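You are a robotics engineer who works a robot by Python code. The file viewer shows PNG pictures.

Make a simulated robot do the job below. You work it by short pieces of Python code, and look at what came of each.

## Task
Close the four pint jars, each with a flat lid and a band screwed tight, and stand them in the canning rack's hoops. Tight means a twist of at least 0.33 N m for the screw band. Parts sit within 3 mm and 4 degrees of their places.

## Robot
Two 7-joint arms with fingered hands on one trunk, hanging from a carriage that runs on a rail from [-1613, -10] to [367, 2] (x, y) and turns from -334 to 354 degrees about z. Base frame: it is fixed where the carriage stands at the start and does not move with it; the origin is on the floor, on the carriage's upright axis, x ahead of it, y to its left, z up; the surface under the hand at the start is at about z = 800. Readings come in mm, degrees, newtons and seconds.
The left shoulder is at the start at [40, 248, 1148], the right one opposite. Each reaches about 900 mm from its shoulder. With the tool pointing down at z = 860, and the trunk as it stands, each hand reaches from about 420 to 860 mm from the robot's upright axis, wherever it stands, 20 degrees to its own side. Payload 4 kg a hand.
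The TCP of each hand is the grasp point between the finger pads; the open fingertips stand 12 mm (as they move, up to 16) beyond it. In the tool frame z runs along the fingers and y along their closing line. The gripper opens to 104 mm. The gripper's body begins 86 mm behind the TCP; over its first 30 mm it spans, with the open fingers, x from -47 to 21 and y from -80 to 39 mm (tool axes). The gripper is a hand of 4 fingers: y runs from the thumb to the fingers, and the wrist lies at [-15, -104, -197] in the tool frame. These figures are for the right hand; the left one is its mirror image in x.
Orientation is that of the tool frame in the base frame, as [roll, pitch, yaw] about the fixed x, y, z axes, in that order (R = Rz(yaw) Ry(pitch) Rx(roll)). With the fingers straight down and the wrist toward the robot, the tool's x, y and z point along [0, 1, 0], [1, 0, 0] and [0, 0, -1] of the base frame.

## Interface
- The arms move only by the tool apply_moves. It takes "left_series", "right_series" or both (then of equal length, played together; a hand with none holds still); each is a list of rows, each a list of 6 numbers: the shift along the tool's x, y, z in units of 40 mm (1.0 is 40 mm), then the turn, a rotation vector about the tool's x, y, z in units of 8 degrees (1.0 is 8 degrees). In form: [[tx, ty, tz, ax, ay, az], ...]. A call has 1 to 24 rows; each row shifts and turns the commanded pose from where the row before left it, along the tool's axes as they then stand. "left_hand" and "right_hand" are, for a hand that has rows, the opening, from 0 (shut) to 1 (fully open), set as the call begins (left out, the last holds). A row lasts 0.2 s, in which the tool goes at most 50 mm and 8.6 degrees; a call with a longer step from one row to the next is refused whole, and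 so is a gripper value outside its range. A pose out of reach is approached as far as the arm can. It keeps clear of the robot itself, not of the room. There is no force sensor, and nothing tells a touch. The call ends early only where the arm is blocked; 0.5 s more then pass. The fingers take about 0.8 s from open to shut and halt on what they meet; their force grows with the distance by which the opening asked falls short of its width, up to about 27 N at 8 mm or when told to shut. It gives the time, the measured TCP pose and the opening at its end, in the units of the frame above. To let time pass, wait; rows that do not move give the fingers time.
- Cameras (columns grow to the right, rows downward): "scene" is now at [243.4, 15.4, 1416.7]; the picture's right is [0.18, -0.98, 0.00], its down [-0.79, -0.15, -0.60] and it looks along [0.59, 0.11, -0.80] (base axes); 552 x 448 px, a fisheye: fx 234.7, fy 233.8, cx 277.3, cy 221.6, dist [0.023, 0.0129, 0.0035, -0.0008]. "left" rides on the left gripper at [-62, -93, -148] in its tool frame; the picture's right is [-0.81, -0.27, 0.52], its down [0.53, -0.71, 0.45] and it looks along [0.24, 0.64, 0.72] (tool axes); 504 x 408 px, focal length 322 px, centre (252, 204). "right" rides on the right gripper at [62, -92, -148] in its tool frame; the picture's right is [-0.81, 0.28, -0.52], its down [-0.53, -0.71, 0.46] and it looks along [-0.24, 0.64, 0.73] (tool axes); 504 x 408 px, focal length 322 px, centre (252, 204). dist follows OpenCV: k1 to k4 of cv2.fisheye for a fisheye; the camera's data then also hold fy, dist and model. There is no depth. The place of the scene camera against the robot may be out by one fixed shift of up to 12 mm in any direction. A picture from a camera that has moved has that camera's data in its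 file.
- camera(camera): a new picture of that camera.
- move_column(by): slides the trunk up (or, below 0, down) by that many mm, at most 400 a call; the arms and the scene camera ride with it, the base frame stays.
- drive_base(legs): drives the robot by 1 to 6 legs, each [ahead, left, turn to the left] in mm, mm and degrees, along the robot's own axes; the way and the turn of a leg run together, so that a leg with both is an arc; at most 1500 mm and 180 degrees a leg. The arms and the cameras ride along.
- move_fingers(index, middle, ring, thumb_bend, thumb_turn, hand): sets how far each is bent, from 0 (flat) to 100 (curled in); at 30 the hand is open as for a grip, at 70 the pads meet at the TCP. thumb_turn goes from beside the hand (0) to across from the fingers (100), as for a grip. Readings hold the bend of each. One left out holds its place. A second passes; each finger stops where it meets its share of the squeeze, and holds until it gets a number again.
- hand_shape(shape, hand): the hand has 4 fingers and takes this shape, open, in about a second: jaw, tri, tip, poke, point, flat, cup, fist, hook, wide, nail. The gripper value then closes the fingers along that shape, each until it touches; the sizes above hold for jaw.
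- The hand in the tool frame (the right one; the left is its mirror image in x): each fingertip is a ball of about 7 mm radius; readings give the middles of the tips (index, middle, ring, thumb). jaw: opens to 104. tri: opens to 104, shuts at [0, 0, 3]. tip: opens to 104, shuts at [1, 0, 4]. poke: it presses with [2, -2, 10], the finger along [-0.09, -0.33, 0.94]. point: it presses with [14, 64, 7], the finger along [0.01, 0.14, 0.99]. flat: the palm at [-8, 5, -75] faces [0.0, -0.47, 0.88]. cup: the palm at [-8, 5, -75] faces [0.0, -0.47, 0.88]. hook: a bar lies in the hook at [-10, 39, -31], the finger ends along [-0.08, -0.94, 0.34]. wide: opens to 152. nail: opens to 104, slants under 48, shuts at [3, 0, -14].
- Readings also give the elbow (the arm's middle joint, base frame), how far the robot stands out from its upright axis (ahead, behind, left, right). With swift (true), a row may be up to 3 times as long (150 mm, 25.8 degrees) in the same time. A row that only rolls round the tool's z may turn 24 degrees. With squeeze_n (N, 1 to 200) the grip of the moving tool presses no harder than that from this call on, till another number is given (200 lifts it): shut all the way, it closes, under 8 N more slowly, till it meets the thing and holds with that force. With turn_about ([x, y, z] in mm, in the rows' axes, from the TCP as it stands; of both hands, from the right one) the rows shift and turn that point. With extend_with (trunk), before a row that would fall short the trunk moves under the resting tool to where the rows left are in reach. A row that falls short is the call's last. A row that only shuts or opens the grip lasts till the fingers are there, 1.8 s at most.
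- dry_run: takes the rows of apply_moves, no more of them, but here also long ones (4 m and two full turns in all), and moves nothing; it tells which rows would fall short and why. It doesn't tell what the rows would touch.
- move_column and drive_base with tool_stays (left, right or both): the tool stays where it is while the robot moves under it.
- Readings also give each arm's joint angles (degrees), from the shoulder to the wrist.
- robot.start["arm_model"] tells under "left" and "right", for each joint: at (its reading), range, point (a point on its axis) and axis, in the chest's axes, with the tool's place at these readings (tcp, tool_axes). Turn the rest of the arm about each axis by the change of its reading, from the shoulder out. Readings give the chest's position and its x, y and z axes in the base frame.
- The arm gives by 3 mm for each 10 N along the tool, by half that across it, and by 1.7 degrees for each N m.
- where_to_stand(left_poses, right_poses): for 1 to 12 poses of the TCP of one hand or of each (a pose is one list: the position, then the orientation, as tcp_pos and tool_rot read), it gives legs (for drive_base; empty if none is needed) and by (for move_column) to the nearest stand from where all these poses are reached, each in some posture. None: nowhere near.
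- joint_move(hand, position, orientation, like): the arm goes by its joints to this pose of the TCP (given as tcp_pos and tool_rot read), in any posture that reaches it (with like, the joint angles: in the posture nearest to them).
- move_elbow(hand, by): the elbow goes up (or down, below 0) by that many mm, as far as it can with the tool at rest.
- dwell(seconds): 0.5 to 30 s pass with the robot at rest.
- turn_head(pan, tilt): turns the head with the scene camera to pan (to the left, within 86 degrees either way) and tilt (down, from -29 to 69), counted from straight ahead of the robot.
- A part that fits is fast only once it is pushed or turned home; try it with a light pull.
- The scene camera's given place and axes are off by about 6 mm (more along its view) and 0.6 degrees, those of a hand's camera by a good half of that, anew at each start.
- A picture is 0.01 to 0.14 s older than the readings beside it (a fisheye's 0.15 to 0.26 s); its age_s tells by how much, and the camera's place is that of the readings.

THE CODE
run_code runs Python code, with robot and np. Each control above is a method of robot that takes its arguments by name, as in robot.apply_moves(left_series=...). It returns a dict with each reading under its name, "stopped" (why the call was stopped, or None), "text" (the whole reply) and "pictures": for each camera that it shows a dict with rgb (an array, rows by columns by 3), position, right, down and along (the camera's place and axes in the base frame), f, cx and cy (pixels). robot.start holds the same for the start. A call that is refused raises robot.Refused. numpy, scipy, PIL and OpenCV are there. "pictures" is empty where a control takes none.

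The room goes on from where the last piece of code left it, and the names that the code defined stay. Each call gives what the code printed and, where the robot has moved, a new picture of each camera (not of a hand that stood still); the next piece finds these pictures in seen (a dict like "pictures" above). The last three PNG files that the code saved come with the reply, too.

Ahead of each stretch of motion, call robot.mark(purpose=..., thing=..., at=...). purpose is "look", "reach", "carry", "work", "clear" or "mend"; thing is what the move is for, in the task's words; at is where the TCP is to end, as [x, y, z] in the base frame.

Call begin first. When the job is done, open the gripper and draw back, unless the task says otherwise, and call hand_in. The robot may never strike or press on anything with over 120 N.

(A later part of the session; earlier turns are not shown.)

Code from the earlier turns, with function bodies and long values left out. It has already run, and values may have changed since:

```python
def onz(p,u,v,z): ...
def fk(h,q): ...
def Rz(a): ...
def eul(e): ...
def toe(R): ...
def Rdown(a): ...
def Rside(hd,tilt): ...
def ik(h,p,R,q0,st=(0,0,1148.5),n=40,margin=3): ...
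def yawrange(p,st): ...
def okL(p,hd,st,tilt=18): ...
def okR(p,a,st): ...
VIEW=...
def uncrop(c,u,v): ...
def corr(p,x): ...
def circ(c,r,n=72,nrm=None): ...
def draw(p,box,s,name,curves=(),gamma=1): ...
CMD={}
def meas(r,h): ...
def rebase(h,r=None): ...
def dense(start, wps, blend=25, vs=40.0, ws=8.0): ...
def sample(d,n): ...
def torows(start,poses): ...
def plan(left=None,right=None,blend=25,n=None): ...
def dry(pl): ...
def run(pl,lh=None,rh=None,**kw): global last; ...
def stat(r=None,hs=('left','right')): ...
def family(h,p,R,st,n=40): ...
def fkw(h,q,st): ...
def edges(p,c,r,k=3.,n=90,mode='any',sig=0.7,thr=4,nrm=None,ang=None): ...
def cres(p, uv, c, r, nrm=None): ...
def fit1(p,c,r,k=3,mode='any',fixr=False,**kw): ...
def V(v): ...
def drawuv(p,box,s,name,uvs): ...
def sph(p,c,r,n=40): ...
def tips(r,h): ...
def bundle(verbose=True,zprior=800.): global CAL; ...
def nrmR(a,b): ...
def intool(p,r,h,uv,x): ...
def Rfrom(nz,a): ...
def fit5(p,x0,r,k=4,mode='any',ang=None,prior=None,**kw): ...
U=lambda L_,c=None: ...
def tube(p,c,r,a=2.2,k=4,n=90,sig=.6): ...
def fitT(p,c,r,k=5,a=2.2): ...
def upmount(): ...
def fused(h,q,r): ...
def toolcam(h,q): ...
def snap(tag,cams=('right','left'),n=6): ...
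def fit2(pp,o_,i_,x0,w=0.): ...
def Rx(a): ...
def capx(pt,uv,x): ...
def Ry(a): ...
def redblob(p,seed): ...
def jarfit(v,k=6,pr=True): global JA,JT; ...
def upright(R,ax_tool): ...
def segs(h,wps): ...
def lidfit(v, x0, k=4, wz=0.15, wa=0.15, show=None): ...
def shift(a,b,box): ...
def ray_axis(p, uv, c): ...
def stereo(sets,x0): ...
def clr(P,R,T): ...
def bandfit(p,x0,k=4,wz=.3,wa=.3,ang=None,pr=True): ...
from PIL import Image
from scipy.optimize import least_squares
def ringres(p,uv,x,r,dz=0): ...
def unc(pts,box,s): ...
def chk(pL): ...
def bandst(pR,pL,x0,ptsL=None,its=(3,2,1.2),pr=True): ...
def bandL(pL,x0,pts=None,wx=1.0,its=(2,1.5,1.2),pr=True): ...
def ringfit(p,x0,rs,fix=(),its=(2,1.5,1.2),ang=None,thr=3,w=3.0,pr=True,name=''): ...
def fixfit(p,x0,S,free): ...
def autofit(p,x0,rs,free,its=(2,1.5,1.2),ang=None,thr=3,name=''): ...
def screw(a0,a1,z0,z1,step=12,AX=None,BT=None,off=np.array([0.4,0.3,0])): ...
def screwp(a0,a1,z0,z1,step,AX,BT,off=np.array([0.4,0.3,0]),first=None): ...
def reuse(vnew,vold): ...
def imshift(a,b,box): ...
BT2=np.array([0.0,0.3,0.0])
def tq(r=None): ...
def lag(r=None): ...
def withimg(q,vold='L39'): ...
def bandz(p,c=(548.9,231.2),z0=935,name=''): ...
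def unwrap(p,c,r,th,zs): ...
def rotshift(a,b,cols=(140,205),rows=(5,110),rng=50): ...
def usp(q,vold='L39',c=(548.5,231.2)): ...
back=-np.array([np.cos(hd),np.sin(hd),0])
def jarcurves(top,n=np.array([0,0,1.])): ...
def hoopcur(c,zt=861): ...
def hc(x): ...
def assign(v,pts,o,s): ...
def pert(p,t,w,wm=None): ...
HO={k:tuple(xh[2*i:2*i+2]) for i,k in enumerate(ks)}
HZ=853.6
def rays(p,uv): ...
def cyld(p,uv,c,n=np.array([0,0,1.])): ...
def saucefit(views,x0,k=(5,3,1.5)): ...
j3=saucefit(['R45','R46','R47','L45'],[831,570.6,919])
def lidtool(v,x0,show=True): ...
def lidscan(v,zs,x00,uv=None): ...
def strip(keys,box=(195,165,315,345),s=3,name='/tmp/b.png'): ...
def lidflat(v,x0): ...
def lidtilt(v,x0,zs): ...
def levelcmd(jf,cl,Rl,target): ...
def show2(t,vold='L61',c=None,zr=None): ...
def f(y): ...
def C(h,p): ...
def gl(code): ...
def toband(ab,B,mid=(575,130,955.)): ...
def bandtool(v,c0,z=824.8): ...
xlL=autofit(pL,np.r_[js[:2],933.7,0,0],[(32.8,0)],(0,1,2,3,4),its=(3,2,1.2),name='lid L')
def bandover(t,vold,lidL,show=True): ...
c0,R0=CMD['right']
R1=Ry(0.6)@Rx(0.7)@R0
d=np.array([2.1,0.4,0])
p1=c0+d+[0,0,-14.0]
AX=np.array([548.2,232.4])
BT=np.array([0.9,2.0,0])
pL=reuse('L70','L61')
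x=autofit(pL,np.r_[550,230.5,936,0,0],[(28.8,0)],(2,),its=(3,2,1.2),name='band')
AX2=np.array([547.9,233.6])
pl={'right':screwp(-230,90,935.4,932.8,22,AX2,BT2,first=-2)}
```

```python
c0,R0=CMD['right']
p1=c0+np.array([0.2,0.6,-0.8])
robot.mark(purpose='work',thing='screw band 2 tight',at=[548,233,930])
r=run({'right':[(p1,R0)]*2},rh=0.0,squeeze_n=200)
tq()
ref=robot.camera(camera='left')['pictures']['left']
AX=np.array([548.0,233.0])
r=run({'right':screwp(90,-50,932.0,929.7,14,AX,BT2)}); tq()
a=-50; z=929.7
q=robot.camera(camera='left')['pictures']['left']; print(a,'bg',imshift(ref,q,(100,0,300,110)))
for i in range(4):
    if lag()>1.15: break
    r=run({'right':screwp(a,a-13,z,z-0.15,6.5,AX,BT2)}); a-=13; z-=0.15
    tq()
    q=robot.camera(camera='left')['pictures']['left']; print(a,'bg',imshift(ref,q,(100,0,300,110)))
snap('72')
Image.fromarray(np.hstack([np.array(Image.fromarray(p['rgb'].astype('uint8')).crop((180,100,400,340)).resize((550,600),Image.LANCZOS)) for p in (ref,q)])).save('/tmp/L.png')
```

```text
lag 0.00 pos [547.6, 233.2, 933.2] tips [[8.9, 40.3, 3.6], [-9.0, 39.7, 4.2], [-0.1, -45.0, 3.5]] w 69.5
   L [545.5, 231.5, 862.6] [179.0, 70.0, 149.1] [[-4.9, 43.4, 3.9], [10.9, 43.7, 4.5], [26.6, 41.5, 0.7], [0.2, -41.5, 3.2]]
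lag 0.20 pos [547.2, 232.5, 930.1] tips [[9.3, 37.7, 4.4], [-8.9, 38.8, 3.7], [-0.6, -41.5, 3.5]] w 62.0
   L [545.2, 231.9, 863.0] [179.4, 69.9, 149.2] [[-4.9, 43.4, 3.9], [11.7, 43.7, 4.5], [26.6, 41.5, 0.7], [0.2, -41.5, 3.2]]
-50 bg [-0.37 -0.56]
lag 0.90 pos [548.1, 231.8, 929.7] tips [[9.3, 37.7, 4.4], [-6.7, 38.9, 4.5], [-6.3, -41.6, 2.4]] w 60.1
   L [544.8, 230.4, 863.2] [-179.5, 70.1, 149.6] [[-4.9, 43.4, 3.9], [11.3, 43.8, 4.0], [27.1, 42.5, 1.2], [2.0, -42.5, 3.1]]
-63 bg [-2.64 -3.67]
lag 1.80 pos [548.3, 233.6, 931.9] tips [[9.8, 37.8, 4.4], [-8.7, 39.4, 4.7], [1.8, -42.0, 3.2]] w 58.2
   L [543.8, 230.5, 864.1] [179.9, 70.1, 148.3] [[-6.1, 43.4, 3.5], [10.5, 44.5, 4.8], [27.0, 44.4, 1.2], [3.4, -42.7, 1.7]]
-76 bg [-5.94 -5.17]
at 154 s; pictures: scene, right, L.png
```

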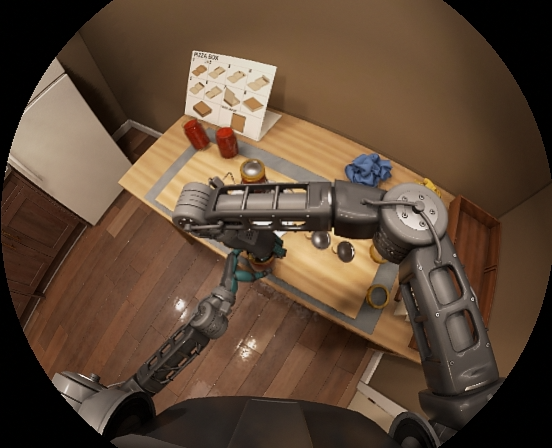

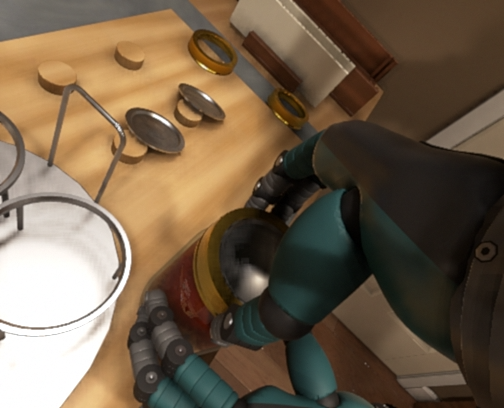

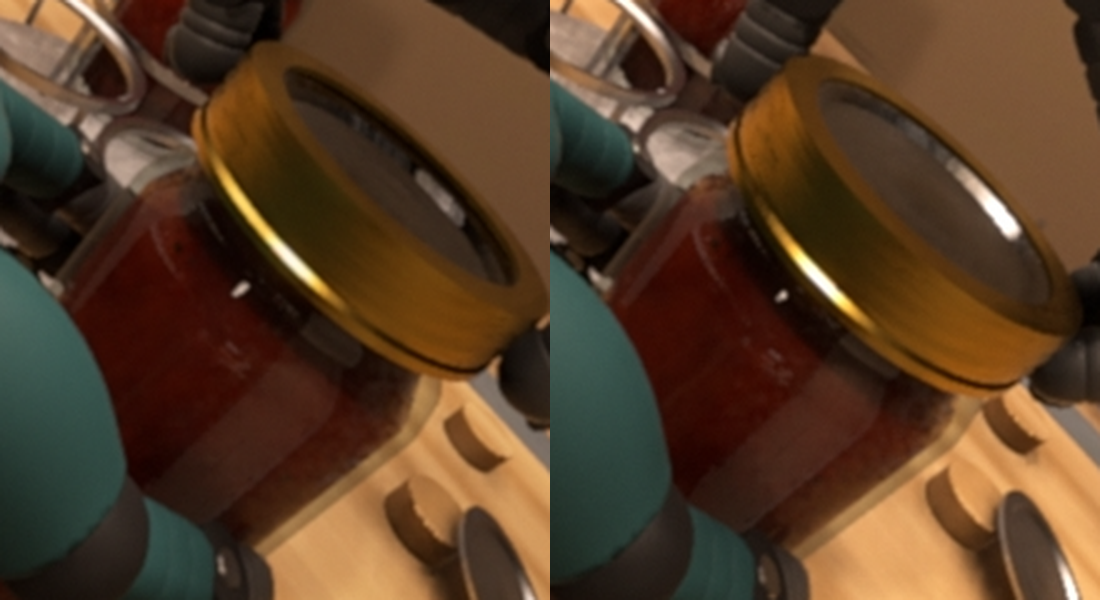

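```python
print([k for k in VIEW if k[0]=='L'])
draw(V('L45'),(210,60,330,210),7,'/tmp/a.png',[],gamma=0.9)
draw(V('L48'),(150,5,280,175),6,'/tmp/b.png',[],gamma=0.9)
draw(V('R46'),(55,0,165,100),8,'/tmp/c.png',[],gamma=0.7)
```

```text
['L0', 'L1', 'L2', 'L3', 'L4', 'L5', 'L15', 'L16', 'L17', 'L18', 'L19', 'L22', 'L23', 'L25', 'L26', 'L27', 'L28', 'L29', 'L30', 'L31', 'L32', 'L34', 'L37', 'L38', 'L39', 'L40', 'L41', 'L42', 'L43', 'L44', 'L45', 'L48', 'L49', 'L50', 'L60', 'L61', 'L62', 'L63', 'L64', 'L65', 'L66', 'L68', 'L69', 'L70', 'L72']
at 154 s; pictures: a.png, b.png, c.png
```

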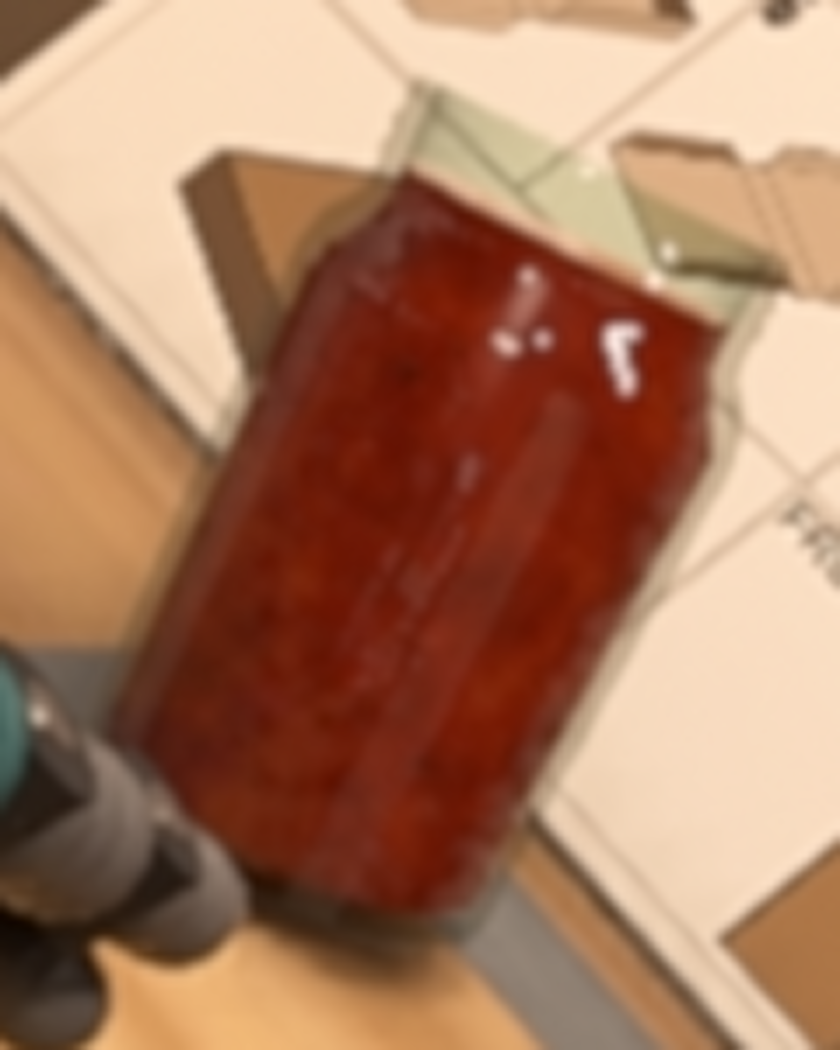

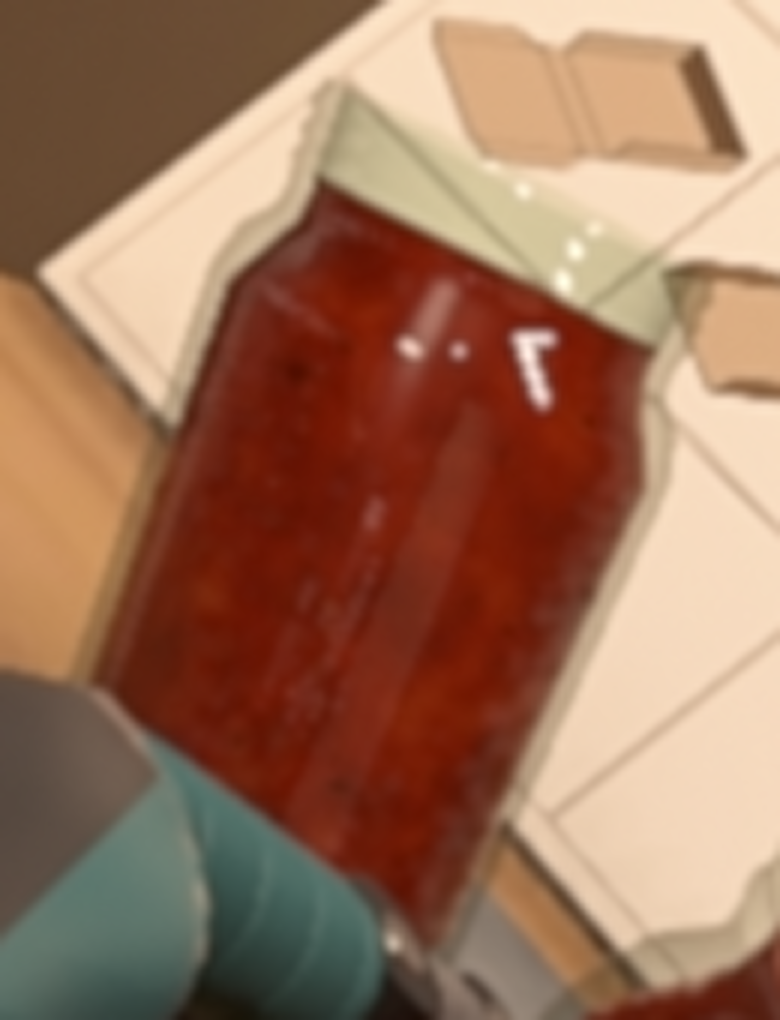

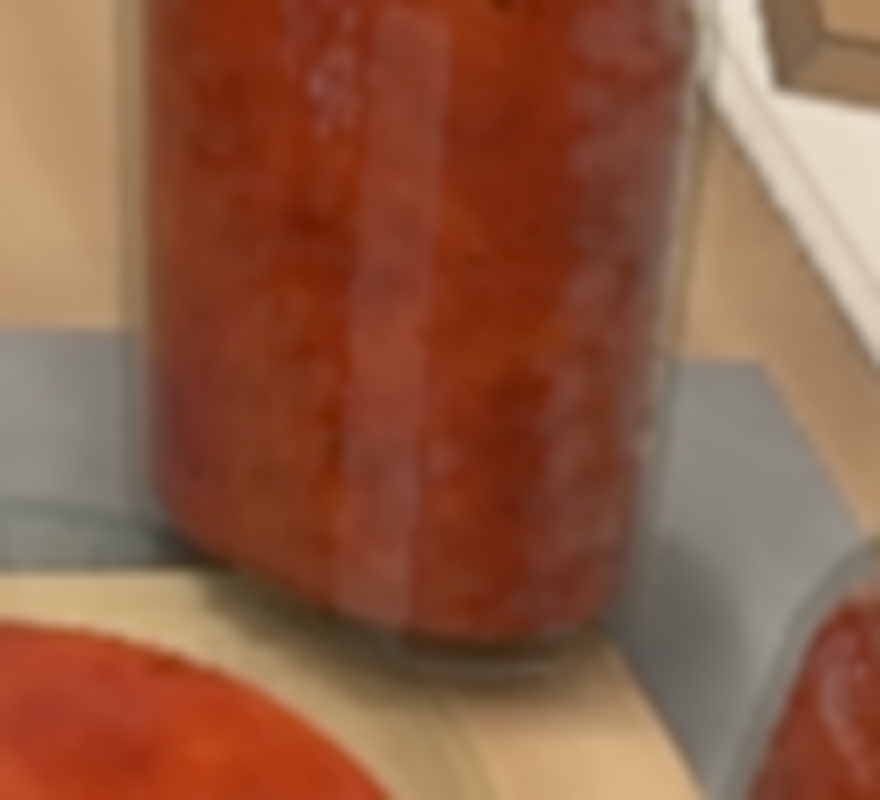

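```python
def cyld3(p,uv,c,n):
    d=rays(p,uv); m=np.cross(d,n); m/=np.linalg.norm(m,axis=1)[:,None]
    return m@(np.array(c)-np.array(p['position']))
OB={'L45':((210,60),7,[(120,640),(210,455),(735,450),(645,620),(505,880)],[(408,172),(560,252),(722,328)]),
    'L48':((150,5),6,[(75,670),(160,430),(215,270),(668,480),(570,700),(470,920)],[(320,177),(490,262),(652,350)]),
    'R46':((55,0),8,[(115,0),(118,250),(125,480),(722,50),(690,300),(655,560)],[])}
VO={v:V(v) for v in OB}
def fj(y):
    n=nrmR(y[3],y[4])[:,2]; out=[]
    for v,(o_,s,sil,ring) in OB.items():
        out.append(np.abs(cyld3(VO[v],unc(sil,o_,s),y[:3],n))-38.2)
        if ring: out.append(ringres(VO[v],unc(ring,o_,s),y,28.8))
    return np.concatenate(out)
o=least_squares(fj,np.r_[820,735,913,-10,0.]); J4=o.x; n4=nrmR(J4[3],J4[4])[:,2]
print(np.round(J4,1),n4,np.round(o.fun,1)); print('bottom centre',J4[:3]-108.5*n4,'grip centre',J4[:3]-58*n4)
draw(V('R72'),(170,15,330,140),7,'/tmp/a.png',[circ(np.array([753,-66,824.8]),35.9),circ(np.array([622.5,-117,816]),35.9)],gamma=0.8)
```

```text
[811.9 723.3 913.6 -16.    0.9] [0.01 0.28 0.96] [ 0.5 -0.5 -1.4 -1.2 -1.2 -0.1 -0.  -0.  -1.6 -1.7 -1.5  0.5  0.7  0.6  0.1  0.1 -0.1  1.   0.8  0.  -0.7 -0.4 -0.3]
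bottom centre [810.28 693.42 809.33] grip centre [811.03 707.32 857.87]
at 154 s; pictures: a.png
```

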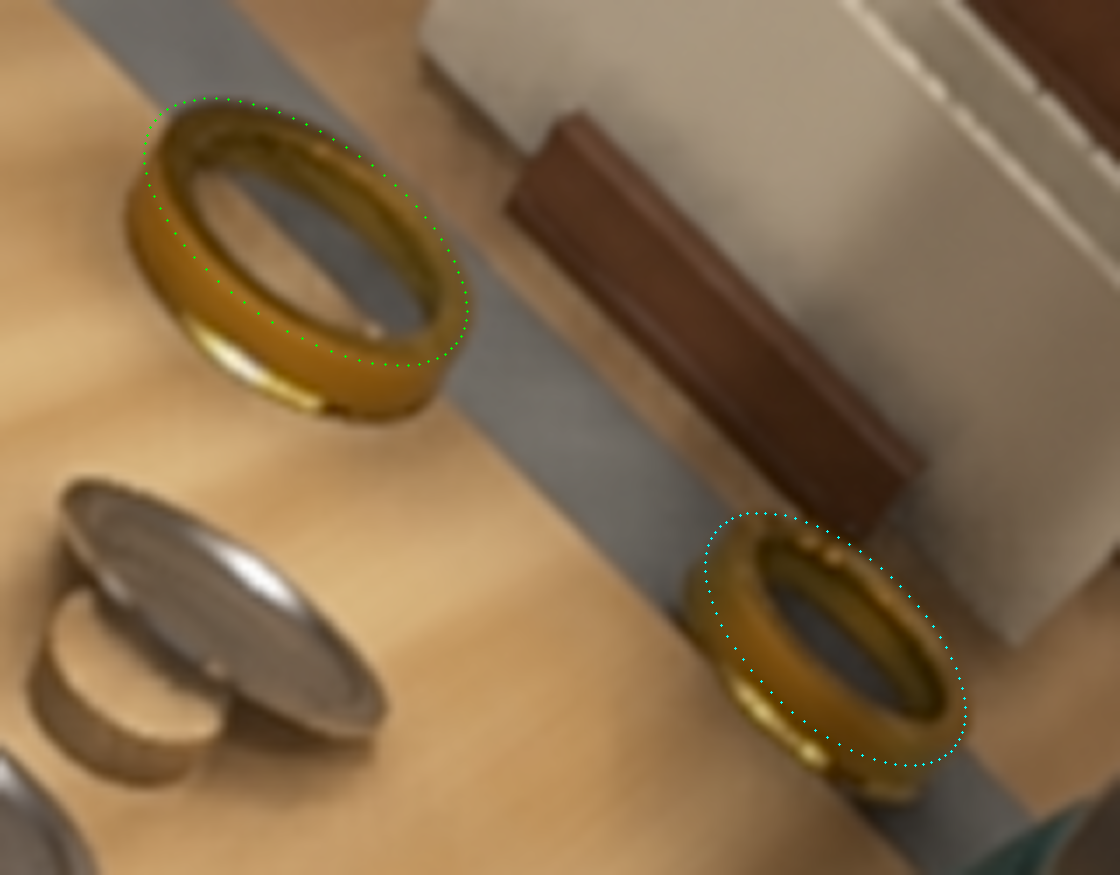

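```python
qL=np.array([23.0,45.1,-40.0,78.8,-21.4,-0.1,150.8]); qR=np.array([81,45,-118,122,-150,70,-80.])
rngL=np.array(robot.start['arm_model']['left']['range']); rngR=np.array(robot.start['arm_model']['right']['range'])
def feas(h,p,R_,st,q0=None):
    q0=(qL if h=='left' else qR) if q0 is None else q0
    o=ik(h,np.array(p,float),R_,q0,st,n=60)
    rg=rngL if h=='left' else rngR
    m=np.minimum(o[0]-rg[:,0],rg[:,1]-o[0])
    ok=o[1]<1 and o[2]<0.5
    return (('%3d'%m.min()+'j%d'%(m.argmin()+1)) if ok else '  -- ')+('!' if h=='right' and o[3][3][1]<-440 else ' ')
def R4(hd): return nrmR(J4[3],J4[4])@Rside(hd,18)
G4=J4[:3]-58*n4
tests=[('J3 -30','left',[830,569,861],Rside(-30,18)),('J3 -10','left',[830,569,861],Rside(-10,18)),('J4 -10','left',G4,R4(-10)),('J4 10','left',G4,R4(10)),('J4 30','left',G4,R4(30)),
 ('W1','left',[546,230,862],Rside(-30,20)),('pass','left',[530,400,902],Rside(-30,20)),
 ('lidNL','right',[691,95,822],Rdown(0)),('lidNR','right',[692,5,822],Rdown(0)),('b3 0','right',[753,-66,826],Rdown(0)),('b3 25','right',[753,-66,826],Rdown(25)),('b4 0','right',[622,-117,819],Rdown(0)@Ry(-8)),('b4 20','right',[622,-117,819],Rdown(20)@Ry(-8)),('FR','right',[734,285,990],Rdown(35)),('NR','right',[636,285,990],Rdown(35))]
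print(' '*18+' '.join('%-6s'%t[0] for t in tests))
for st in [(224,27,1225),(224,27,1150),(224,15,1225),(224,10,1180),(170,13,1225),(170,13,1170),(260,10,1200),(300,27,1200),(200,0,1200),(224,20,1280)]:
    print('%-18s'%str(st)+' '.join(feas(h,p,R_,st) for _,h,p,R_ in tests))
```

```text
J3 -30 J3 -10 J4 -10 J4 10  J4 30  W1     pass   lidNL  lidNR  b3 0   b3 25  b4 0   b4 20  FR     NR    
(224, 27, 1225)    34j7   35j7    --    28j4    --    17j4   16j4   23j5   13j5   10j5    8j5!   --     --    37j5   35j6 
(224, 27, 1150)    34j7   37j7   37j4   40j7   22j2    5j4    6j4   21j4    9j4   11j4   11j4!   --     -- !  33j6   29j6 
(224, 15, 1225)    35j7   35j7   34j7   40j7   26j2   12j4   11j4   25j5   18j5   15j5   13j5    7j5    --    27j2   25j2 
(224, 10, 1180)    36j7   37j7   33j7   40j7   36j2    3j4    3j4   29j5   24j5   22j5   22j5    5j4    3j4!  20j2   20j2 
(170, 13, 1225)    35j7   35j7   20j4   37j4   19j7   16j4   15j4   27j5   21j5   20j5   21j5   11j5    --    22j2   24j2 
(170, 13, 1170)    35j7   37j7   36j7   40j7   28j2    7j4    7j4   30j5   26j5   25j5   29j5   10j4    8j4!  22j2   24j2 
(260, 10, 1200)    35j7   34j7   34j7   40j7   36j2    4j4    4j4   28j5   21j5   18j5   15j5!   3j4    --    21j2   18j2 
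(300, 27, 1200)    35j7   35j7   33j7   40j7   26j2    6j4    7j4   18j4    5j4    4j4    -- !   --     --    34j6   29j6 
(200, 0, 1200)     34j7   35j7   35j7   39j7   39j2    5j4    5j4   25j2   26j5   25j5   28j5   17j5    9j5!   5j2    9j2 
(224, 20, 1280)    34j7   33j2    --    28j4    --    24j4   22j4   20j5   12j5    8j5    4j5    --     --    32j2   29j2
at 154 s; pictures: none, as the robot has not moved
```

```python
def sweep(st,W=(548,232)):
    q=np.array([98.0,28.6,-112.3,119.4,-114.7,36.6,-144.3]); out=[]
    for a_ in range(95,-260,-15):
        o=ik('right',np.r_[W,935.],Rdown(a_),q,st,n=60); 
        jump=np.abs(o[0]-q).max(); q=o[0]; m=np.minimum(q-rngR[:,0],rngR[:,1]-q)
        out.append('%d:%s'%(a_,('%dj%d'%(m.min(),m.argmin()+1) if o[1]<1 else '--')+('*' if jump>45 else '')))
    return ' '.join(out[::2])
for st in [(224,27,1225),(170,13,1225),(180,10,1220),(150,15,1225),(150,10,1215)]:
    print(st,sweep(st))
    print('   ',' '.join(feas(h,p,R_,st) for _,h,p,R_ in tests), feas('right',[636,383,990],Rdown(35),st))
```

```text
(224, 27, 1225) 95:25j4 65:20j4 35:23j4 5:23j2 -25:15j2 -55:11j2 -85:10j2 -115:14j2 -145:23j2 -175:34j2 -205:44j2 -235:23j3
     34j7   35j7    --    28j4    --    17j4   16j4   23j5   13j5   10j5    8j5!   --     --    37j5   35j6   23j2 
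(170, 13, 1225) 95:-- 65:36j2 35:27j2 5:17j2 -25:9j2 -55:-- -85:-- -115:-- -145:-- -175:12j2 -205:24j2 -235:33j2
     35j7   35j7   20j4   37j4   19j7   16j4   15j4   27j5   21j5   20j5   21j5   11j5    --    22j2   24j2    5j2 
(180, 10, 1220) 95:-- 65:32j2 35:23j2 5:15j2 -25:6j2 -55:-- -85:-- -115:-- -145:-- -175:8j2 -205:20j2 -235:30j2
     35j7   35j7   36j7   40j7   26j2   13j4   12j4   27j5   22j5   21j5   22j5   12j5    3j5!  18j2   20j2    --  
(150, 15, 1225) 95:-- 65:38j4 35:30j2 5:20j2 -25:11j2 -55:4j2 -85:-- -115:-- -145:3j2 -175:14j2 -205:26j2 -235:35j2
     30j4   37j7    --    11j4    --    19j4   18j4   27j5   21j5   21j5   23j5   11j5    3j5!  24j2   27j2    7j2 
(150, 10, 1215) 95:-- 65:31j2 35:25j2 5:16j2 -25:7j2 -55:-- -85:-- -115:-- -145:-- -175:5j2 -205:19j2 -235:29j2
     35j7   37j7   20j4   36j4   18j7   15j4   14j4   29j5   24j5   24j5   28j5   14j5    7j5!  16j2   20j2    --
at 154 s; pictures: none, as the robot has not moved
```

```python
p=V('R72')
for nm,uv,zz in [('bar far end bottom',(505,208),802),('bar near bottom',(800,503),802),('card corner far',(420,60),802),('card corner near',(1015,648),802),('board edge',(440,400),810),('board edge',(680,620),810),('board edge',(915,870),810)]:
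    u_=unc([uv],(170,15),7)[0]; print(nm,np.round(onz(p,u_[0],u_[1],zz),0))
for zz in (815,825,835):
    for uv in [(580,112),(925,465)]:
        u_=unc([uv],(170,15),7)[0]; print('bar top',zz,np.round(onz(p,u_[0],u_[1],zz),0))
Image.fromarray(VIEW['R72'][1]['rgb'].astype('uint8')).crop((150,0,420,170)).resize((1080,680),Image.LANCZOS).save('/tmp/a.png')
q=robot.camera(camera='scene')['pictures']['scene']
Image.fromarray(q['rgb'].astype('uint8')).crop((330,200,500,390)).resize((850,950),Image.LANCZOS).save('/tmp/b.png')
for a_ in (-60,-45,-30,-15,0):
    print(a_,[feas('right',[622,-117,819],Rx(8)@Rdown(a_),st) for st in [(224,27,1225),(224,27,1260),(224,27,1190)]])
```

```text
bar far end bottom [ 756. -170.  802.]
bar near bottom [ 656. -172.  802.]
card corner far [ 801. -192.  802.]
card corner near [ 594. -199.  802.]
board edge [716. -79. 810.]
board edge [648. -85. 810.]
board edge [574. -82. 810.]
bar top 815 [ 764. -206.  815.]
bar top 815 [ 642. -207.  815.]
bar top 825 [ 758. -186.  825.]
bar top 825 [ 640. -186.  825.]
bar top 835 [ 751. -165.  835.]
bar top 835 [ 638. -165.  835.]
-60 ['  6j4 ', ' 11j4 ', '  3j4 ']
-45 ['  3j4 ', '  8j4 ', '  --  ']
-30 ['  --  ', '  3j5 ', '  --  ']
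-15 ['  --  ', '  --  ', '  --  ']
0 ['  -- !', '  --  ', '  -- !']
at 154 s; pictures: a.png, b.png
```

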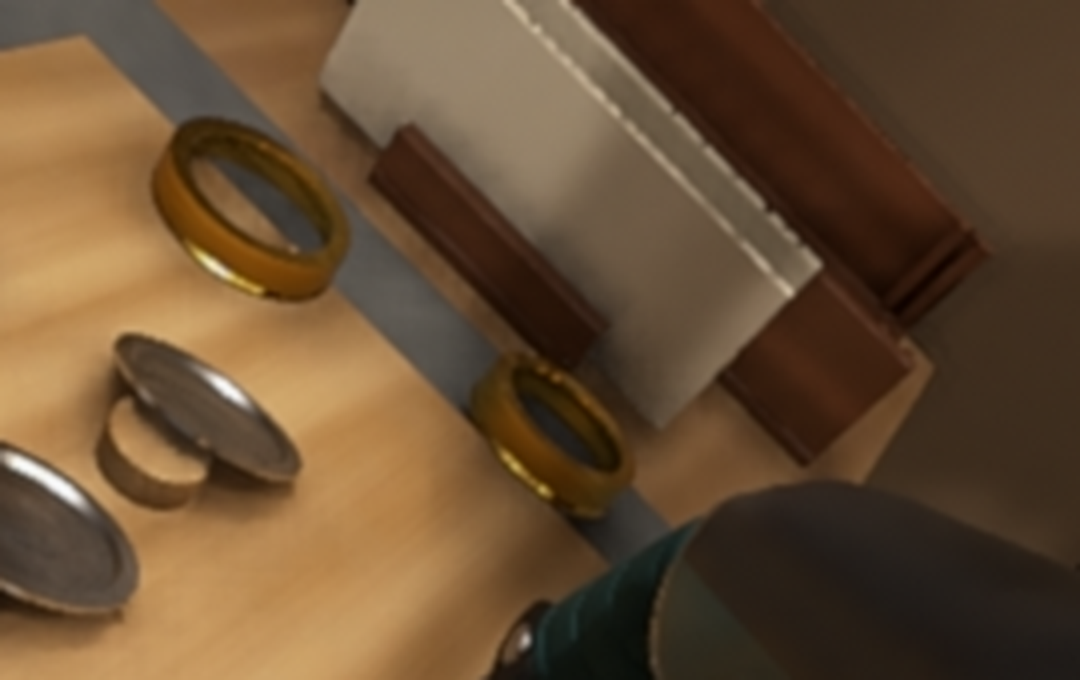

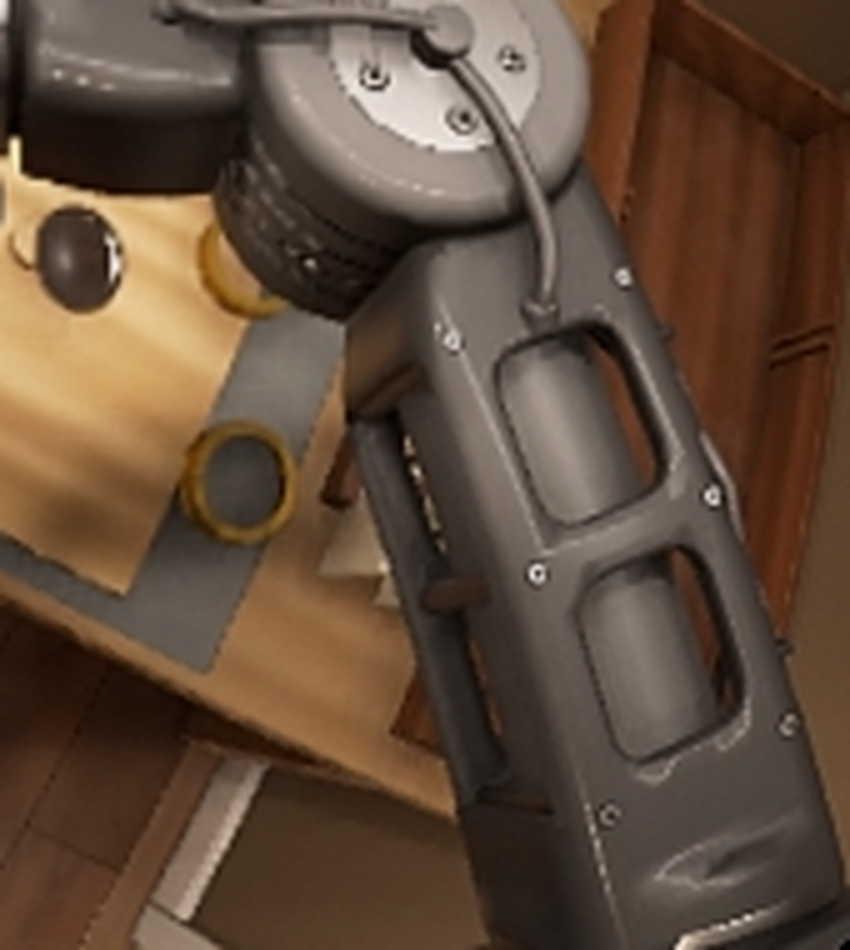

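```python
def mg(h,p,R_,st,q0=None):
    q0=(qL if h=='left' else qR) if q0 is None else q0
    o=ik(h,np.array(p,float),R_,q0,st,n=50); rg=rngL if h=='left' else rngR
    if o[1]>1 or o[2]>0.5: return -1
    return int(np.minimum(o[0]-rg[:,0],rg[:,1]-o[0]).min())
qS=np.array([88.9,-6.8,-101.0,83.2,-85.6,116.1,6.6]); qW=np.array([-30.2,23.2,-27.6,126.8,-43.4,-22.7,127.2]); q95=np.array([98.0,28.6,-112.3,119.4,-114.7,36.6,-144.3])
import itertools,time
t0=time.time()
for st in itertools.product((130,170,200),(12,17,22),(1215,)):
    b=mg('right',[622,-117,819],Rx(8)@Rdown(0),st); j=mg('left',G4,R4(10),st)
    row=[]
    for W in ((548,231),(565,170),(565,120)):
        row.append((min(mg('right',np.r_[W,932],Rdown(a_),st,qS) for a_ in (-70,-110)),mg('right',np.r_[W,940],Rdown(90),st,q95),mg('left',np.r_[W,862],Rside(-30,20),st,qW)))
    print(st,'b4',b,'J4',j,'NR',mg('right',[636,285,990],Rdown(35),st),row)
print(time.time()-t0)
```

```text
(130, 12, 1215) b4 6 J4 -1 NR 23 [(-1, -1, 19), (4, -1, 22), (12, -1, 24)]
(130, 17, 1215) b4 3 J4 -1 NR 30 [(-1, -1, 21), (10, -1, 25), (16, -1, 25)]
(130, 22, 1215) b4 -1 J4 -1 NR 36 [(6, 7, 24), (15, -1, 28), (17, -1, 26)]
(170, 12, 1215) b4 -1 J4 39 NR 23 [(-1, 7, 14), (6, 3, 18), (13, -1, 20)]
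(170, 17, 1215) b4 -1 J4 29 NR 29 [(-1, 15, 17), (11, 10, 20), (18, 8, 23)]
(170, 22, 1215) b4 -1 J4 -1 NR 36 [(7, 22, 19), (16, 17, 22), (19, 14, 25)]
(200, 12, 1215) b4 -1 J4 40 NR 23 [(-1, 18, 12), (7, 15, 15), (13, 14, 17)]
(200, 17, 1215) b4 -1 J4 40 NR 28 [(3, 25, 14), (11, 21, 17), (17, 19, 19)]
(200, 22, 1215) b4 -1 J4 33 NR 35 [(7, 28, 16), (15, 22, 19), (20, 15, 21)]
2.3170716762542725
at 154 s; pictures: none, as the robot has not moved
```

```python
for st in itertools.product((170,200),(5,12,17),(1200,1240)):
    b=[mg('right',[622,-117,819],Rx(t)@Rdown(a_),st) for t in (0,8) for a_ in (0,-15)]; j=mg('left',G4,R4(10),st)
    row=[]
    for W in ((565,150),(565,100)):
        row.append((min(mg('right',np.r_[W,932],Rdown(a_),st,qS) for a_ in (-70,-110)),mg('right',np.r_[W,940],Rdown(90),st,q95),mg('left',np.r_[W,862],Rside(-30,20),st,qW)))
    print(st,'b4',b,'J4',j,'NR',mg('right',[636,285,990],Rdown(35),st),row)
```

```text
(170, 5, 1200) b4 [12, 18, 7, 14] J4 40 NR 14 [(-1, -1, 13), (9, -1, 16)]
(170, 5, 1240) b4 [8, 14, -1, 10] J4 40 NR 14 [(-1, -1, 19), (9, -1, 19)]
(170, 12, 1200) b4 [9, 13, 4, 11] J4 39 NR 23 [(9, -1, 16), (16, -1, 19)]
(170, 12, 1240) b4 [4, 12, -1, 7] J4 34 NR 23 [(9, -1, 23), (17, -1, 19)]
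(170, 17, 1200) b4 [6, 10, -1, 8] J4 34 NR 29 [(14, 7, 18), (18, 4, 22)]
(170, 17, 1240) b4 [-1, 9, -1, 4] J4 15 NR 29 [(14, 14, 25), (19, 11, 20)]
(200, 5, 1200) b4 [10, 14, 4, 12] J4 40 NR 14 [(3, -1, 11), (10, -1, 14)]
(200, 5, 1240) b4 [5, 13, -1, 7] J4 38 NR 14 [(3, -1, 17), (10, -1, 20)]
(200, 12, 1200) b4 [6, 9, -1, 7] J4 40 NR 23 [(9, 11, 13), (16, 9, 17)]
(200, 12, 1240) b4 [3, 10, -1, 4] J4 38 NR 22 [(9, 18, 20), (15, 15, 20)]
(200, 17, 1200) b4 [3, 6, -1, 4] J4 39 NR 29 [(13, 19, 15), (20, 15, 18)]
(200, 17, 1240) b4 [-1, 8, -1, -1] J4 38 NR 28 [(13, 21, 22), (20, 18, 20)]
at 154 s; pictures: none, as the robot has not moved
```

```python
cl,Rl=CMD['left']; cr,Rr=CMD['right']
def planfrom(st,**kw):
    sv=dict(CMD)
    for h,v in st.items(): CMD[h]=v
    try: return plan(**kw)
    finally: CMD.update(sv)
def hv(hd): return np.array([np.cos(np.radians(hd)),np.sin(np.radians(hd)),0])
L1=segs('left',[(cl,Rl,1),(cl+back*8,Rl,1),(cl+back*62+[0,0,4],Rl,3)])
R1=[(cr,Rdown(a+4)),(cr,Rdown(a+7)),(cr+[0,0,4],Rdown(a+8)),(cr+[0,0,14],Rdown(a+11)),(cr+[0,0,30],Rdown(a+17))]
R3=Rside(-12,18); pre3=np.r_[j3[:2],864]-hv(-12)*88
NLh=np.array(HO['NL'])
p2=planfrom({'left':L1[-1],'right':R1[-1]},left=[(np.array([470,330,880.]),Rl),(np.array([495,500,882.]),Rside(-24,18)),(np.array([600,605,875.]),R3),(pre3,R3,1.3)],
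   right=[(cr+[2,2,72],Rdown(-42)),(np.array([590,310,1005.]),Rdown(0)),(np.r_[NLh,1000]+[0,-4,0],Rdown(40)),(np.r_[NLh,983],Rdown(45),2)],blend=25)
pl={'left':L1+p2['left'],'right':R1+p2['right']}
print(len(pl['left']),len(pl['right']),dry(pl))
for (p_,_),(q_,R_) in zip(pl['left'],pl['right']): print(np.round(p_),np.round(q_),round(toe(R_)[2]-90))
```

```text
20 20 every row is in reach
left fingertips at the last pose, as now bent (base frame): [[759.0, 629.0, 870.0], [755.0, 632.0, 854.0], [746.0, 633.0, 840.0], [737.0, 547.0, 862.0]]
right fingertips at the last pose, as now bent (base frame): [[656.0, 416.0, 979.0], [671.0, 405.0, 979.0], [651.0, 363.0, 1049.0], [605.0, 355.0, 980.0]]
[544. 230. 863.] [548. 233. 929.] -72
[537. 234. 863.] [548. 233. 929.] -69
[521. 243. 864.] [548. 233. 933.] -68
[506. 252. 865.] [548. 233. 943.] -65
[490. 261. 867.] [548. 233. 959.] -59
[482. 290. 872.] [548. 234. 974.] -53
[473. 323. 878.] [549. 234. 990.] -47
[474. 359. 880.] [ 552.  239. 1001.] -40
[480. 398. 881.] [ 559.  252. 1002.] -32
[486. 439. 881.] [ 566.  266. 1003.] -25
[492. 481. 882.] [ 574.  280. 1004.] -17
[513. 517. 881.] [ 582.  295. 1004.] -9
[543. 548. 879.] [ 590.  309. 1005.] 0
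[574. 579. 877.] [ 599.  323. 1004.] 8
[605. 602. 875.] [ 608.  337. 1003.] 16
[636. 601. 872.] [ 617.  351. 1002.] 23
[666. 597. 870.] [ 626.  363. 1001.] 31
[694. 594. 868.] [ 634.  375. 1000.] 38
[721. 590. 866.] [636. 381. 993.] 42
[744. 588. 864.] [636. 383. 983.] 45
at 154 s; pictures: scene
```

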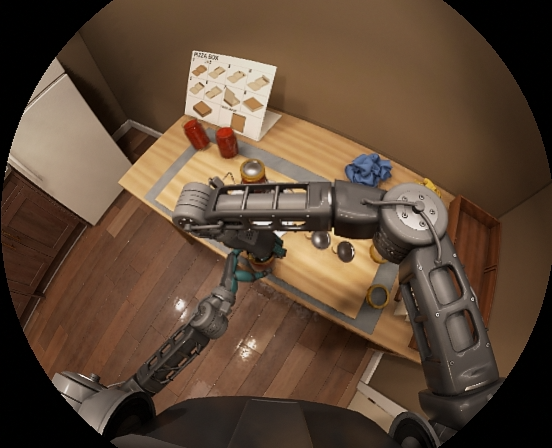

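```python
robot.mark(purpose='carry',thing='closed jar 2 to the near left hoop',at=[636.5,383,983])
r=run(pl,lh=0.9)
stat()
snap('73')
pR=V('R73'); P,R=VIEW['R73'][1]['tool']
xb=autofit(pR,np.r_[P+R@np.array([0,0,-2.5]),0,0],[(35.9,0),(28.8,0)],(0,1),name='band top',its=(4,3,2,1.2)); print(R.T@(xb[:3]-P))
draw(pR,(100,220,260,390),6,'/tmp/b.png',[circ(np.r_[NLh,HZ],44),circ(xb[:3]-[0,0,119.5],37.7)],gamma=1.2)
```

```text
t 158.4 stopped None chest [223.4, 1.8, 1225.1]
left pos [745.3 589.9 866.3] rot [178.7, 72.6, 166.8] err [1.11 2.39 2.3 ] [ 0.25 -0.67  0.04] w 96.2
   q [21.8, 29.1, -26.0, 74.6, -20.8, -16.0, 136.9] elbow [200.7, 431.3, 964.9]
   tips [[-5.6, 51.4, 4.6], [11.0, 54.4, 4.0], [26.8, 53.7, 0.1], [0.4, -55.3, 3.2]] bend [34.0, 34.0, 34.0, 32.0, 98.0]
right pos [634.9 382.6 983.4] rot [-179.9, -0.2, 134.7] err [-1.58 -0.58  0.4 ] [ 0.07  0.21 -0.3 ] w 58.5
   q [92.2, 2.6, -99.3, 84.9, -122.7, 67.2, -105.8] elbow [657.9, -42.1, 1231.2]
   tips [[9.8, 37.8, 4.4], [-8.7, 39.4, 4.7], [-25.1, -3.7, -66.1], [-1.3, -42.1, 2.6]] bend [47.0, 45.0, 100.0, 49.0, 100.0]
band top [634.12 382.32 985.47   0.     0.  ] inl 33 of 59
[ 0.07 -0.18 -2.5 ]
at 159 s; pictures: scene, right, left, b.png
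```

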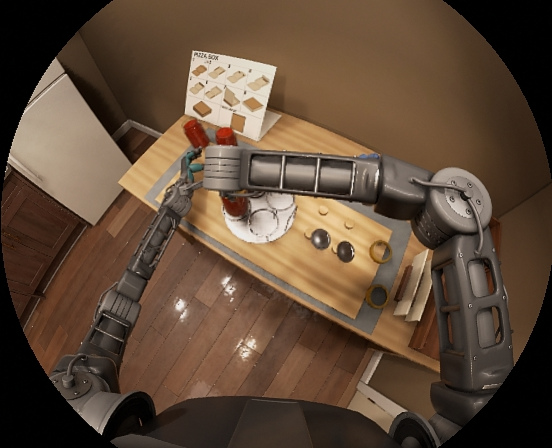

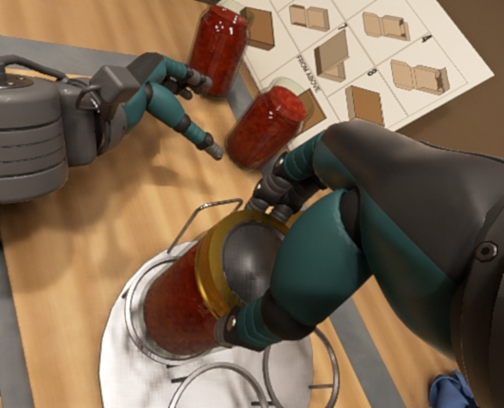

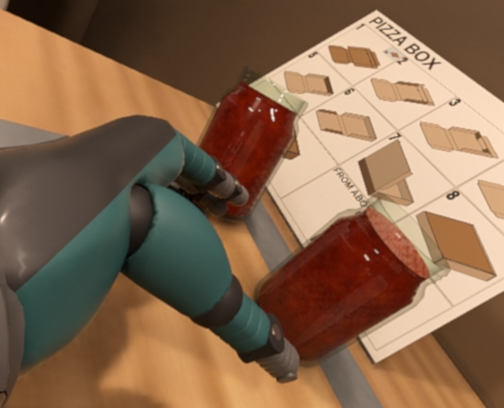

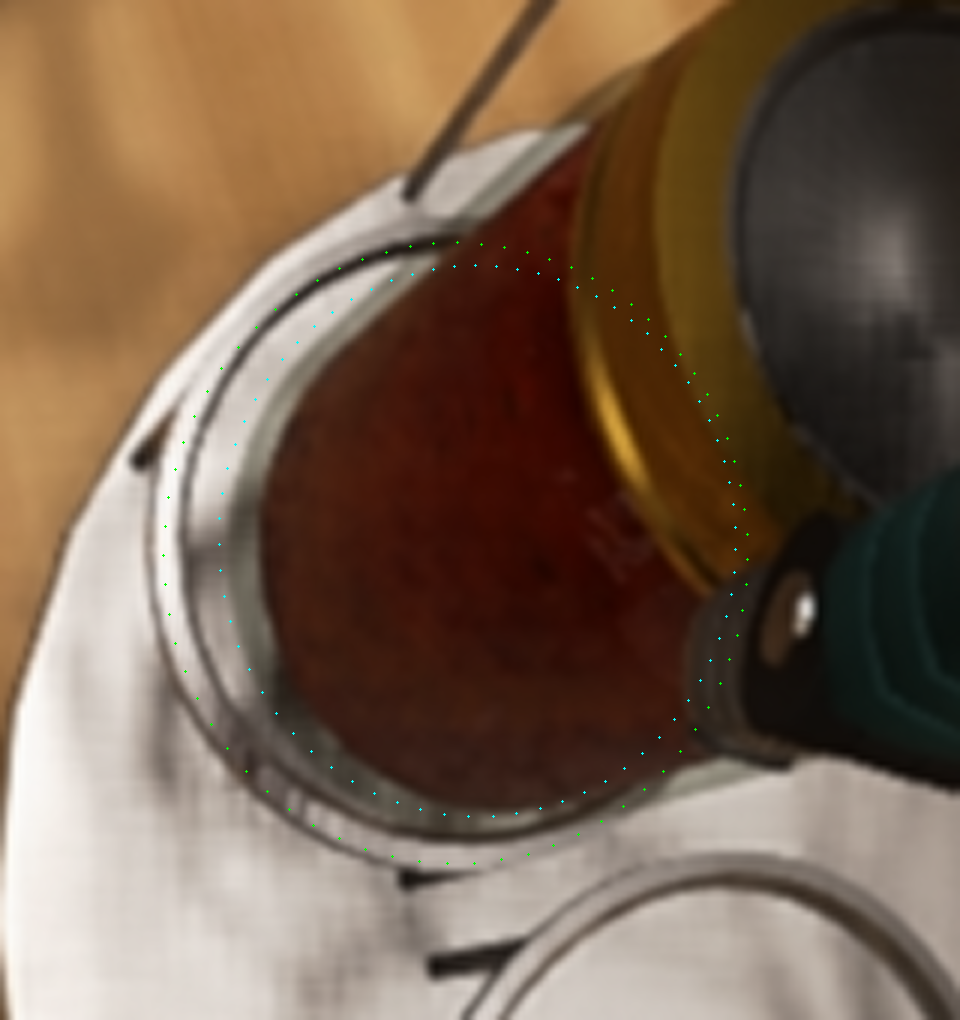

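```python
o_=(100,220)
hp=unc([(450,232),(360,248),(275,295),(205,375),(170,465),(163,560),(183,660),(235,750),(310,815),(400,850),(480,855),(560,838)],o_,6)
jb=unc([(248,430),(228,510),(230,590),(255,680),(310,770),(380,820),(450,838),(300,355)],o_,6)
xh1,fun=fixfit(pR,np.r_[NLh,HZ+1,0,0],[(hp,44,0)],(0,1)); print('hoop',np.round(xh1[:2],1),np.round(fun,1))
for zb in (863.5,865.5,867.5):
    x,fun=fixfit(pR,np.r_[NLh,zb,0,0],[(jb,37.7,0)],(0,1)); print(zb,np.round(x[:2],1),np.round(fun,1))
s1=unc([(330,320),(480,195),(580,105)],o_,6); s2=unc([(660,805),(760,778)],o_,6)
print(cyld(pR,s1,xb),cyld(pR,s2,xb))
j=saucefit(['L73'],j3,k=(4,2,1.2)); P,R=VIEW['L73'][1]['tool']; print(j-P)
j=saucefit(['L73','R73'],j3,k=(4,2,1.2))
```

```text
hoop [636.2 384.5] [-0.1 -0.2 -0.3 -0.3  0.   0.4  0.2  0.1 -0.1 -0.2 -0.5 -0.9]
863.5 [635.1 381. ] [-0.3  0.1  0.5 -0.  -1.9 -2.7 -2.5 -0.1]
865.5 [634.6 380.7] [-0.4  0.1  0.4  0.  -1.7 -2.4 -2.2 -0.1]
867.5 [634.  380.4] [-0.4  0.   0.4  0.1 -1.6 -2.1 -1.8 -0.1]
[36.52 34.07 33.3 ] [-41.31 -41.39]
['L73'] [832.2 568.8 919.8] 76 84
[ 87.38 -20.98  52.59]
['L73', 'R73'] [825.5 568.  921.3] 108 167
at 159 s; pictures: none, as the robot has not moved
```

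```python
x=np.r_[634.6,380.0,865.5]
draw(pR,(120,185,300,375),6,'/tmp/b.png',[circ(x,37.9),circ(x+[0,0,94],38.2),circ(x+[0,0,120],35.9),circ(x+[0,0,120],28.8)],gamma=0.75)
```

```text
at 159 s; pictures: b.png
```

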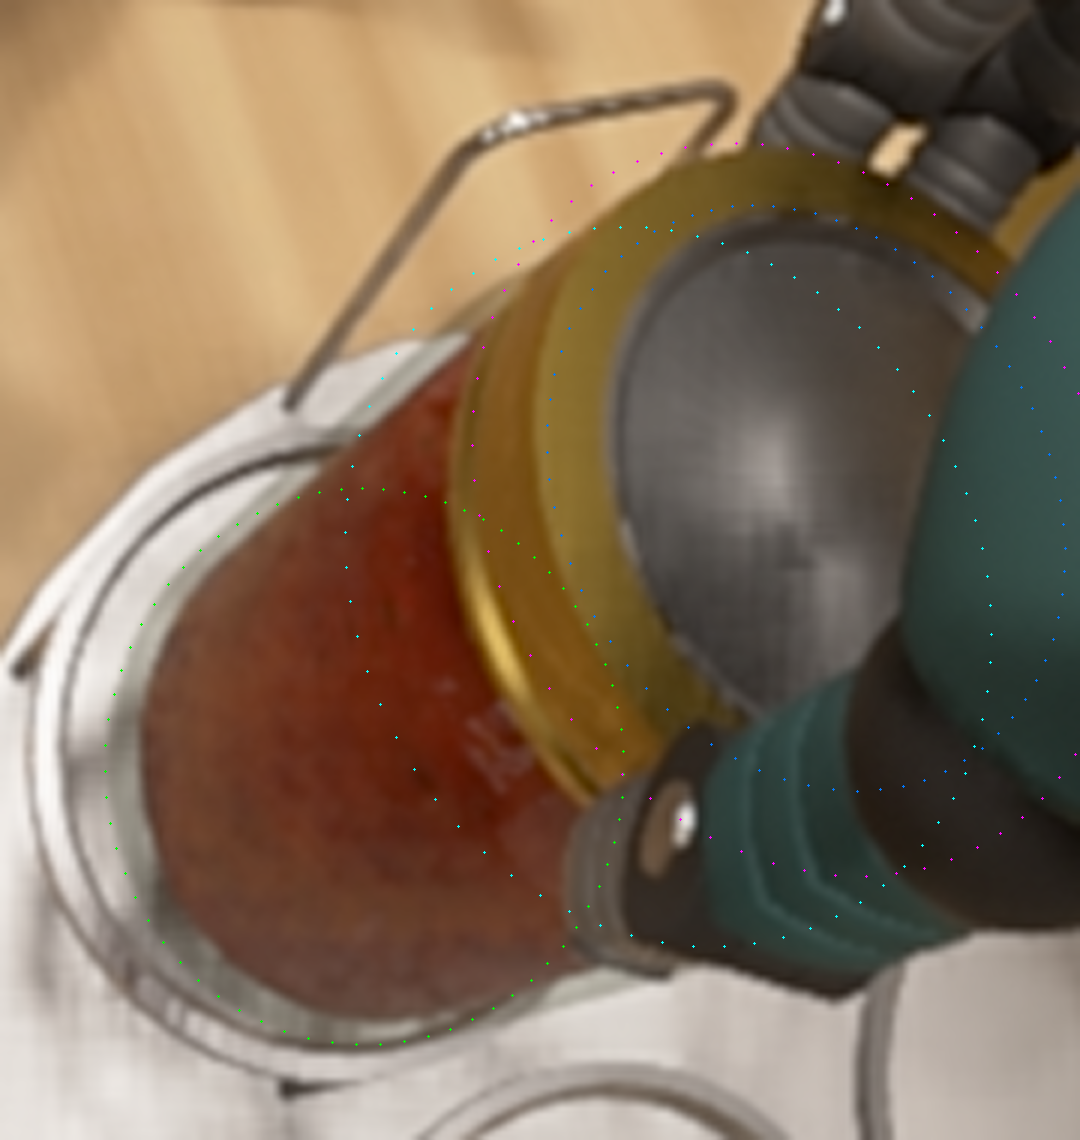

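```python
P,R=VIEW['R73'][1]['tool']; o_=(120,185)
oo=unc([(1010,262),(900,182),(790,148),(710,162),(620,210),(560,295),(533,400),(540,520),(580,630),(650,725)],o_,6)
ii=unc([(985,305),(900,240),(800,212),(730,225),(660,270),(620,345),(608,440),(622,540),(670,635),(745,715)],o_,6)
for zt in (-2.5,-4.5,-6.5):
    y,fun=fixfit(pR,np.r_[P+R@np.array([-4,0,zt]),0,0],[(oo,35.9,0),(ii,28.8,0)],(0,1)); print(np.round(R.T@(y[:3]-P),1),np.round(y,1),np.round(np.std(fun),2))
    y,fun=fixfit(pR,y,[(oo,35.9,0),(ii,28.8,0)],(0,1,3,4)); print('   ',np.round(R.T@(y[:3]-P),1),np.round(y,1),np.round(np.std(fun),2))
s1=unc([(205,550),(300,462),(400,365),(490,287)],o_,6); s2=unc([(440,1040),(560,1008),(650,980)],o_,6)
jb=unc([(160,600),(122,670),(108,760),(118,850),(155,930)],o_,6)
def fj(y):
    n=nrmR(y[3],y[4])[:,2]
    return np.r_[ringres(pR,oo,y,35.9),ringres(pR,ii,y,28.8),np.abs(cyld3(pR,s1,y[:3],n))-38.2,np.abs(cyld3(pR,s2,y[:3],n))-38.2,ringres(pR,jb,y,37.8,-120)]
o=least_squares(fj,np.r_[P+R@np.array([-4,0,-3]),0,0]); y=o.x; print(np.round(y,1),np.round(R.T@(y[:3]-P),1),np.round(o.fun,1),'foot',y[:3]-122*nrmR(y[3],y[4])[:,2])
```

```text
[-7.   1.3 -2.5] [640.1 378.4 985.4   0.    0. ] 0.7
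    [-6.8  1.2 -2.5] [639.9 378.4 985.4  -1.3   1.8] 0.4
[-6.5 -0.  -4.5] [638.9 377.8 987.4   0.    0. ] 0.92
    [-6.2 -0.2 -4.5] [638.5 377.8 987.4  -1.3   2.6] 0.44
[-6.1 -1.3 -6.5] [637.7 377.1 989.4   0.    0. ] 1.17
    [-5.5 -1.9 -6.5] [636.8 377.1 989.4  -0.5   3.5] 0.61
[639.9 378.6 984.9   0.4   2.7] [-6.6  1.3 -1.9] [-0.3 -0.1 -0.4  0.8  0.4  0.1 -0.4 -0.9 -0.7  0.6  0.1  0.1  0.1  0.4 -0.   0.2  0.4 -0.2  0.2  0.8 -0.3 -0.   0.6  0.3 -0.   0.2 -0.1 -0.  -0.3
  0.1 -0.1  0.1] foot [634.22 379.43 862.99]
at 159 s; pictures: none, as the robot has not moved
```

```python
cl,Rl=CMD['left']; cr,Rr=CMD['right']
n=nrmR(y[3],y[4])[:,2]
p1,R1=levelcmd((y[:3],n),cr,Rr,[636.2,384.5,984.0])
p2=p1.copy(); p2[2]=p1[2]-984.0+938.2
g3=np.array([831,569,861.])-hv(-12)*1.5-np.array([0.9,1.0,1.5])
robot.mark(purpose='carry',thing='closed jar 2 into the near left hoop',at=p2.tolist())
Rw=segs('right',[(p1,R1,2),(p1+[0,0,-8],R1,1),(p2+[0,0,7],R1,3),(p2,R1,2)])
Lw=segs('left',[(g3-hv(-12)*20,Rl,5),(g3,Rl,3)])
r=run({'right':Rw,'left':Lw},lh=0.95)
stat()
snap('74')
pR=V('R74')
draw(pR,(125,225,255,375),7,'/tmp/b.png',[circ(np.r_[636.2,384.5,HZ+1],44)],gamma=1.2)
j=saucefit(['L74'],j3,k=(4,2,1.2)); P,R=VIEW['L74'][1]['tool']; print(j-P)
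```

```text
t 160.5 stopped None chest [223.7, 1.7, 1225.4]
left pos [828.9 568.8 862.8] rot [179.0, 72.7, 167.1] err [0.27 0.49 3.3 ] [ 0.15 -0.75  0.05] w 97.2
   q [34.0, 15.7, -25.7, 54.8, -30.7, -11.9, 138.3] elbow [290.7, 397.8, 979.0]
   tips [[-5.8, 55.2, 4.4], [10.9, 56.4, 3.5], [26.7, 57.3, 0.1], [-0.1, -56.8, 2.2]] bend [32.0, 32.0, 32.0, 9.0, 98.0]
right pos [632.5 387.9 935.6] rot [178.4, 1.8, 135.1] err [-0.36 -1.16 -0.55] [0.24 0.26 0.13] w 58.6
   q [89.1, -0.3, -103.7, 82.4, -128.5, 65.1, -102.5] elbow [646.2, -25.4, 1214.6]
   tips [[9.8, 37.8, 4.4], [-9.4, 39.0, 4.2], [-25.1, -3.7, -66.1], [0.5, -41.9, 3.2]] bend [47.0, 45.0, 100.0, 49.0, 99.0]
['L74'] [832.7 568.9 920.2] 77 84
[ 4.02 -0.92 56.9 ]
at 161 s; pictures: scene, right, left, b.png
```

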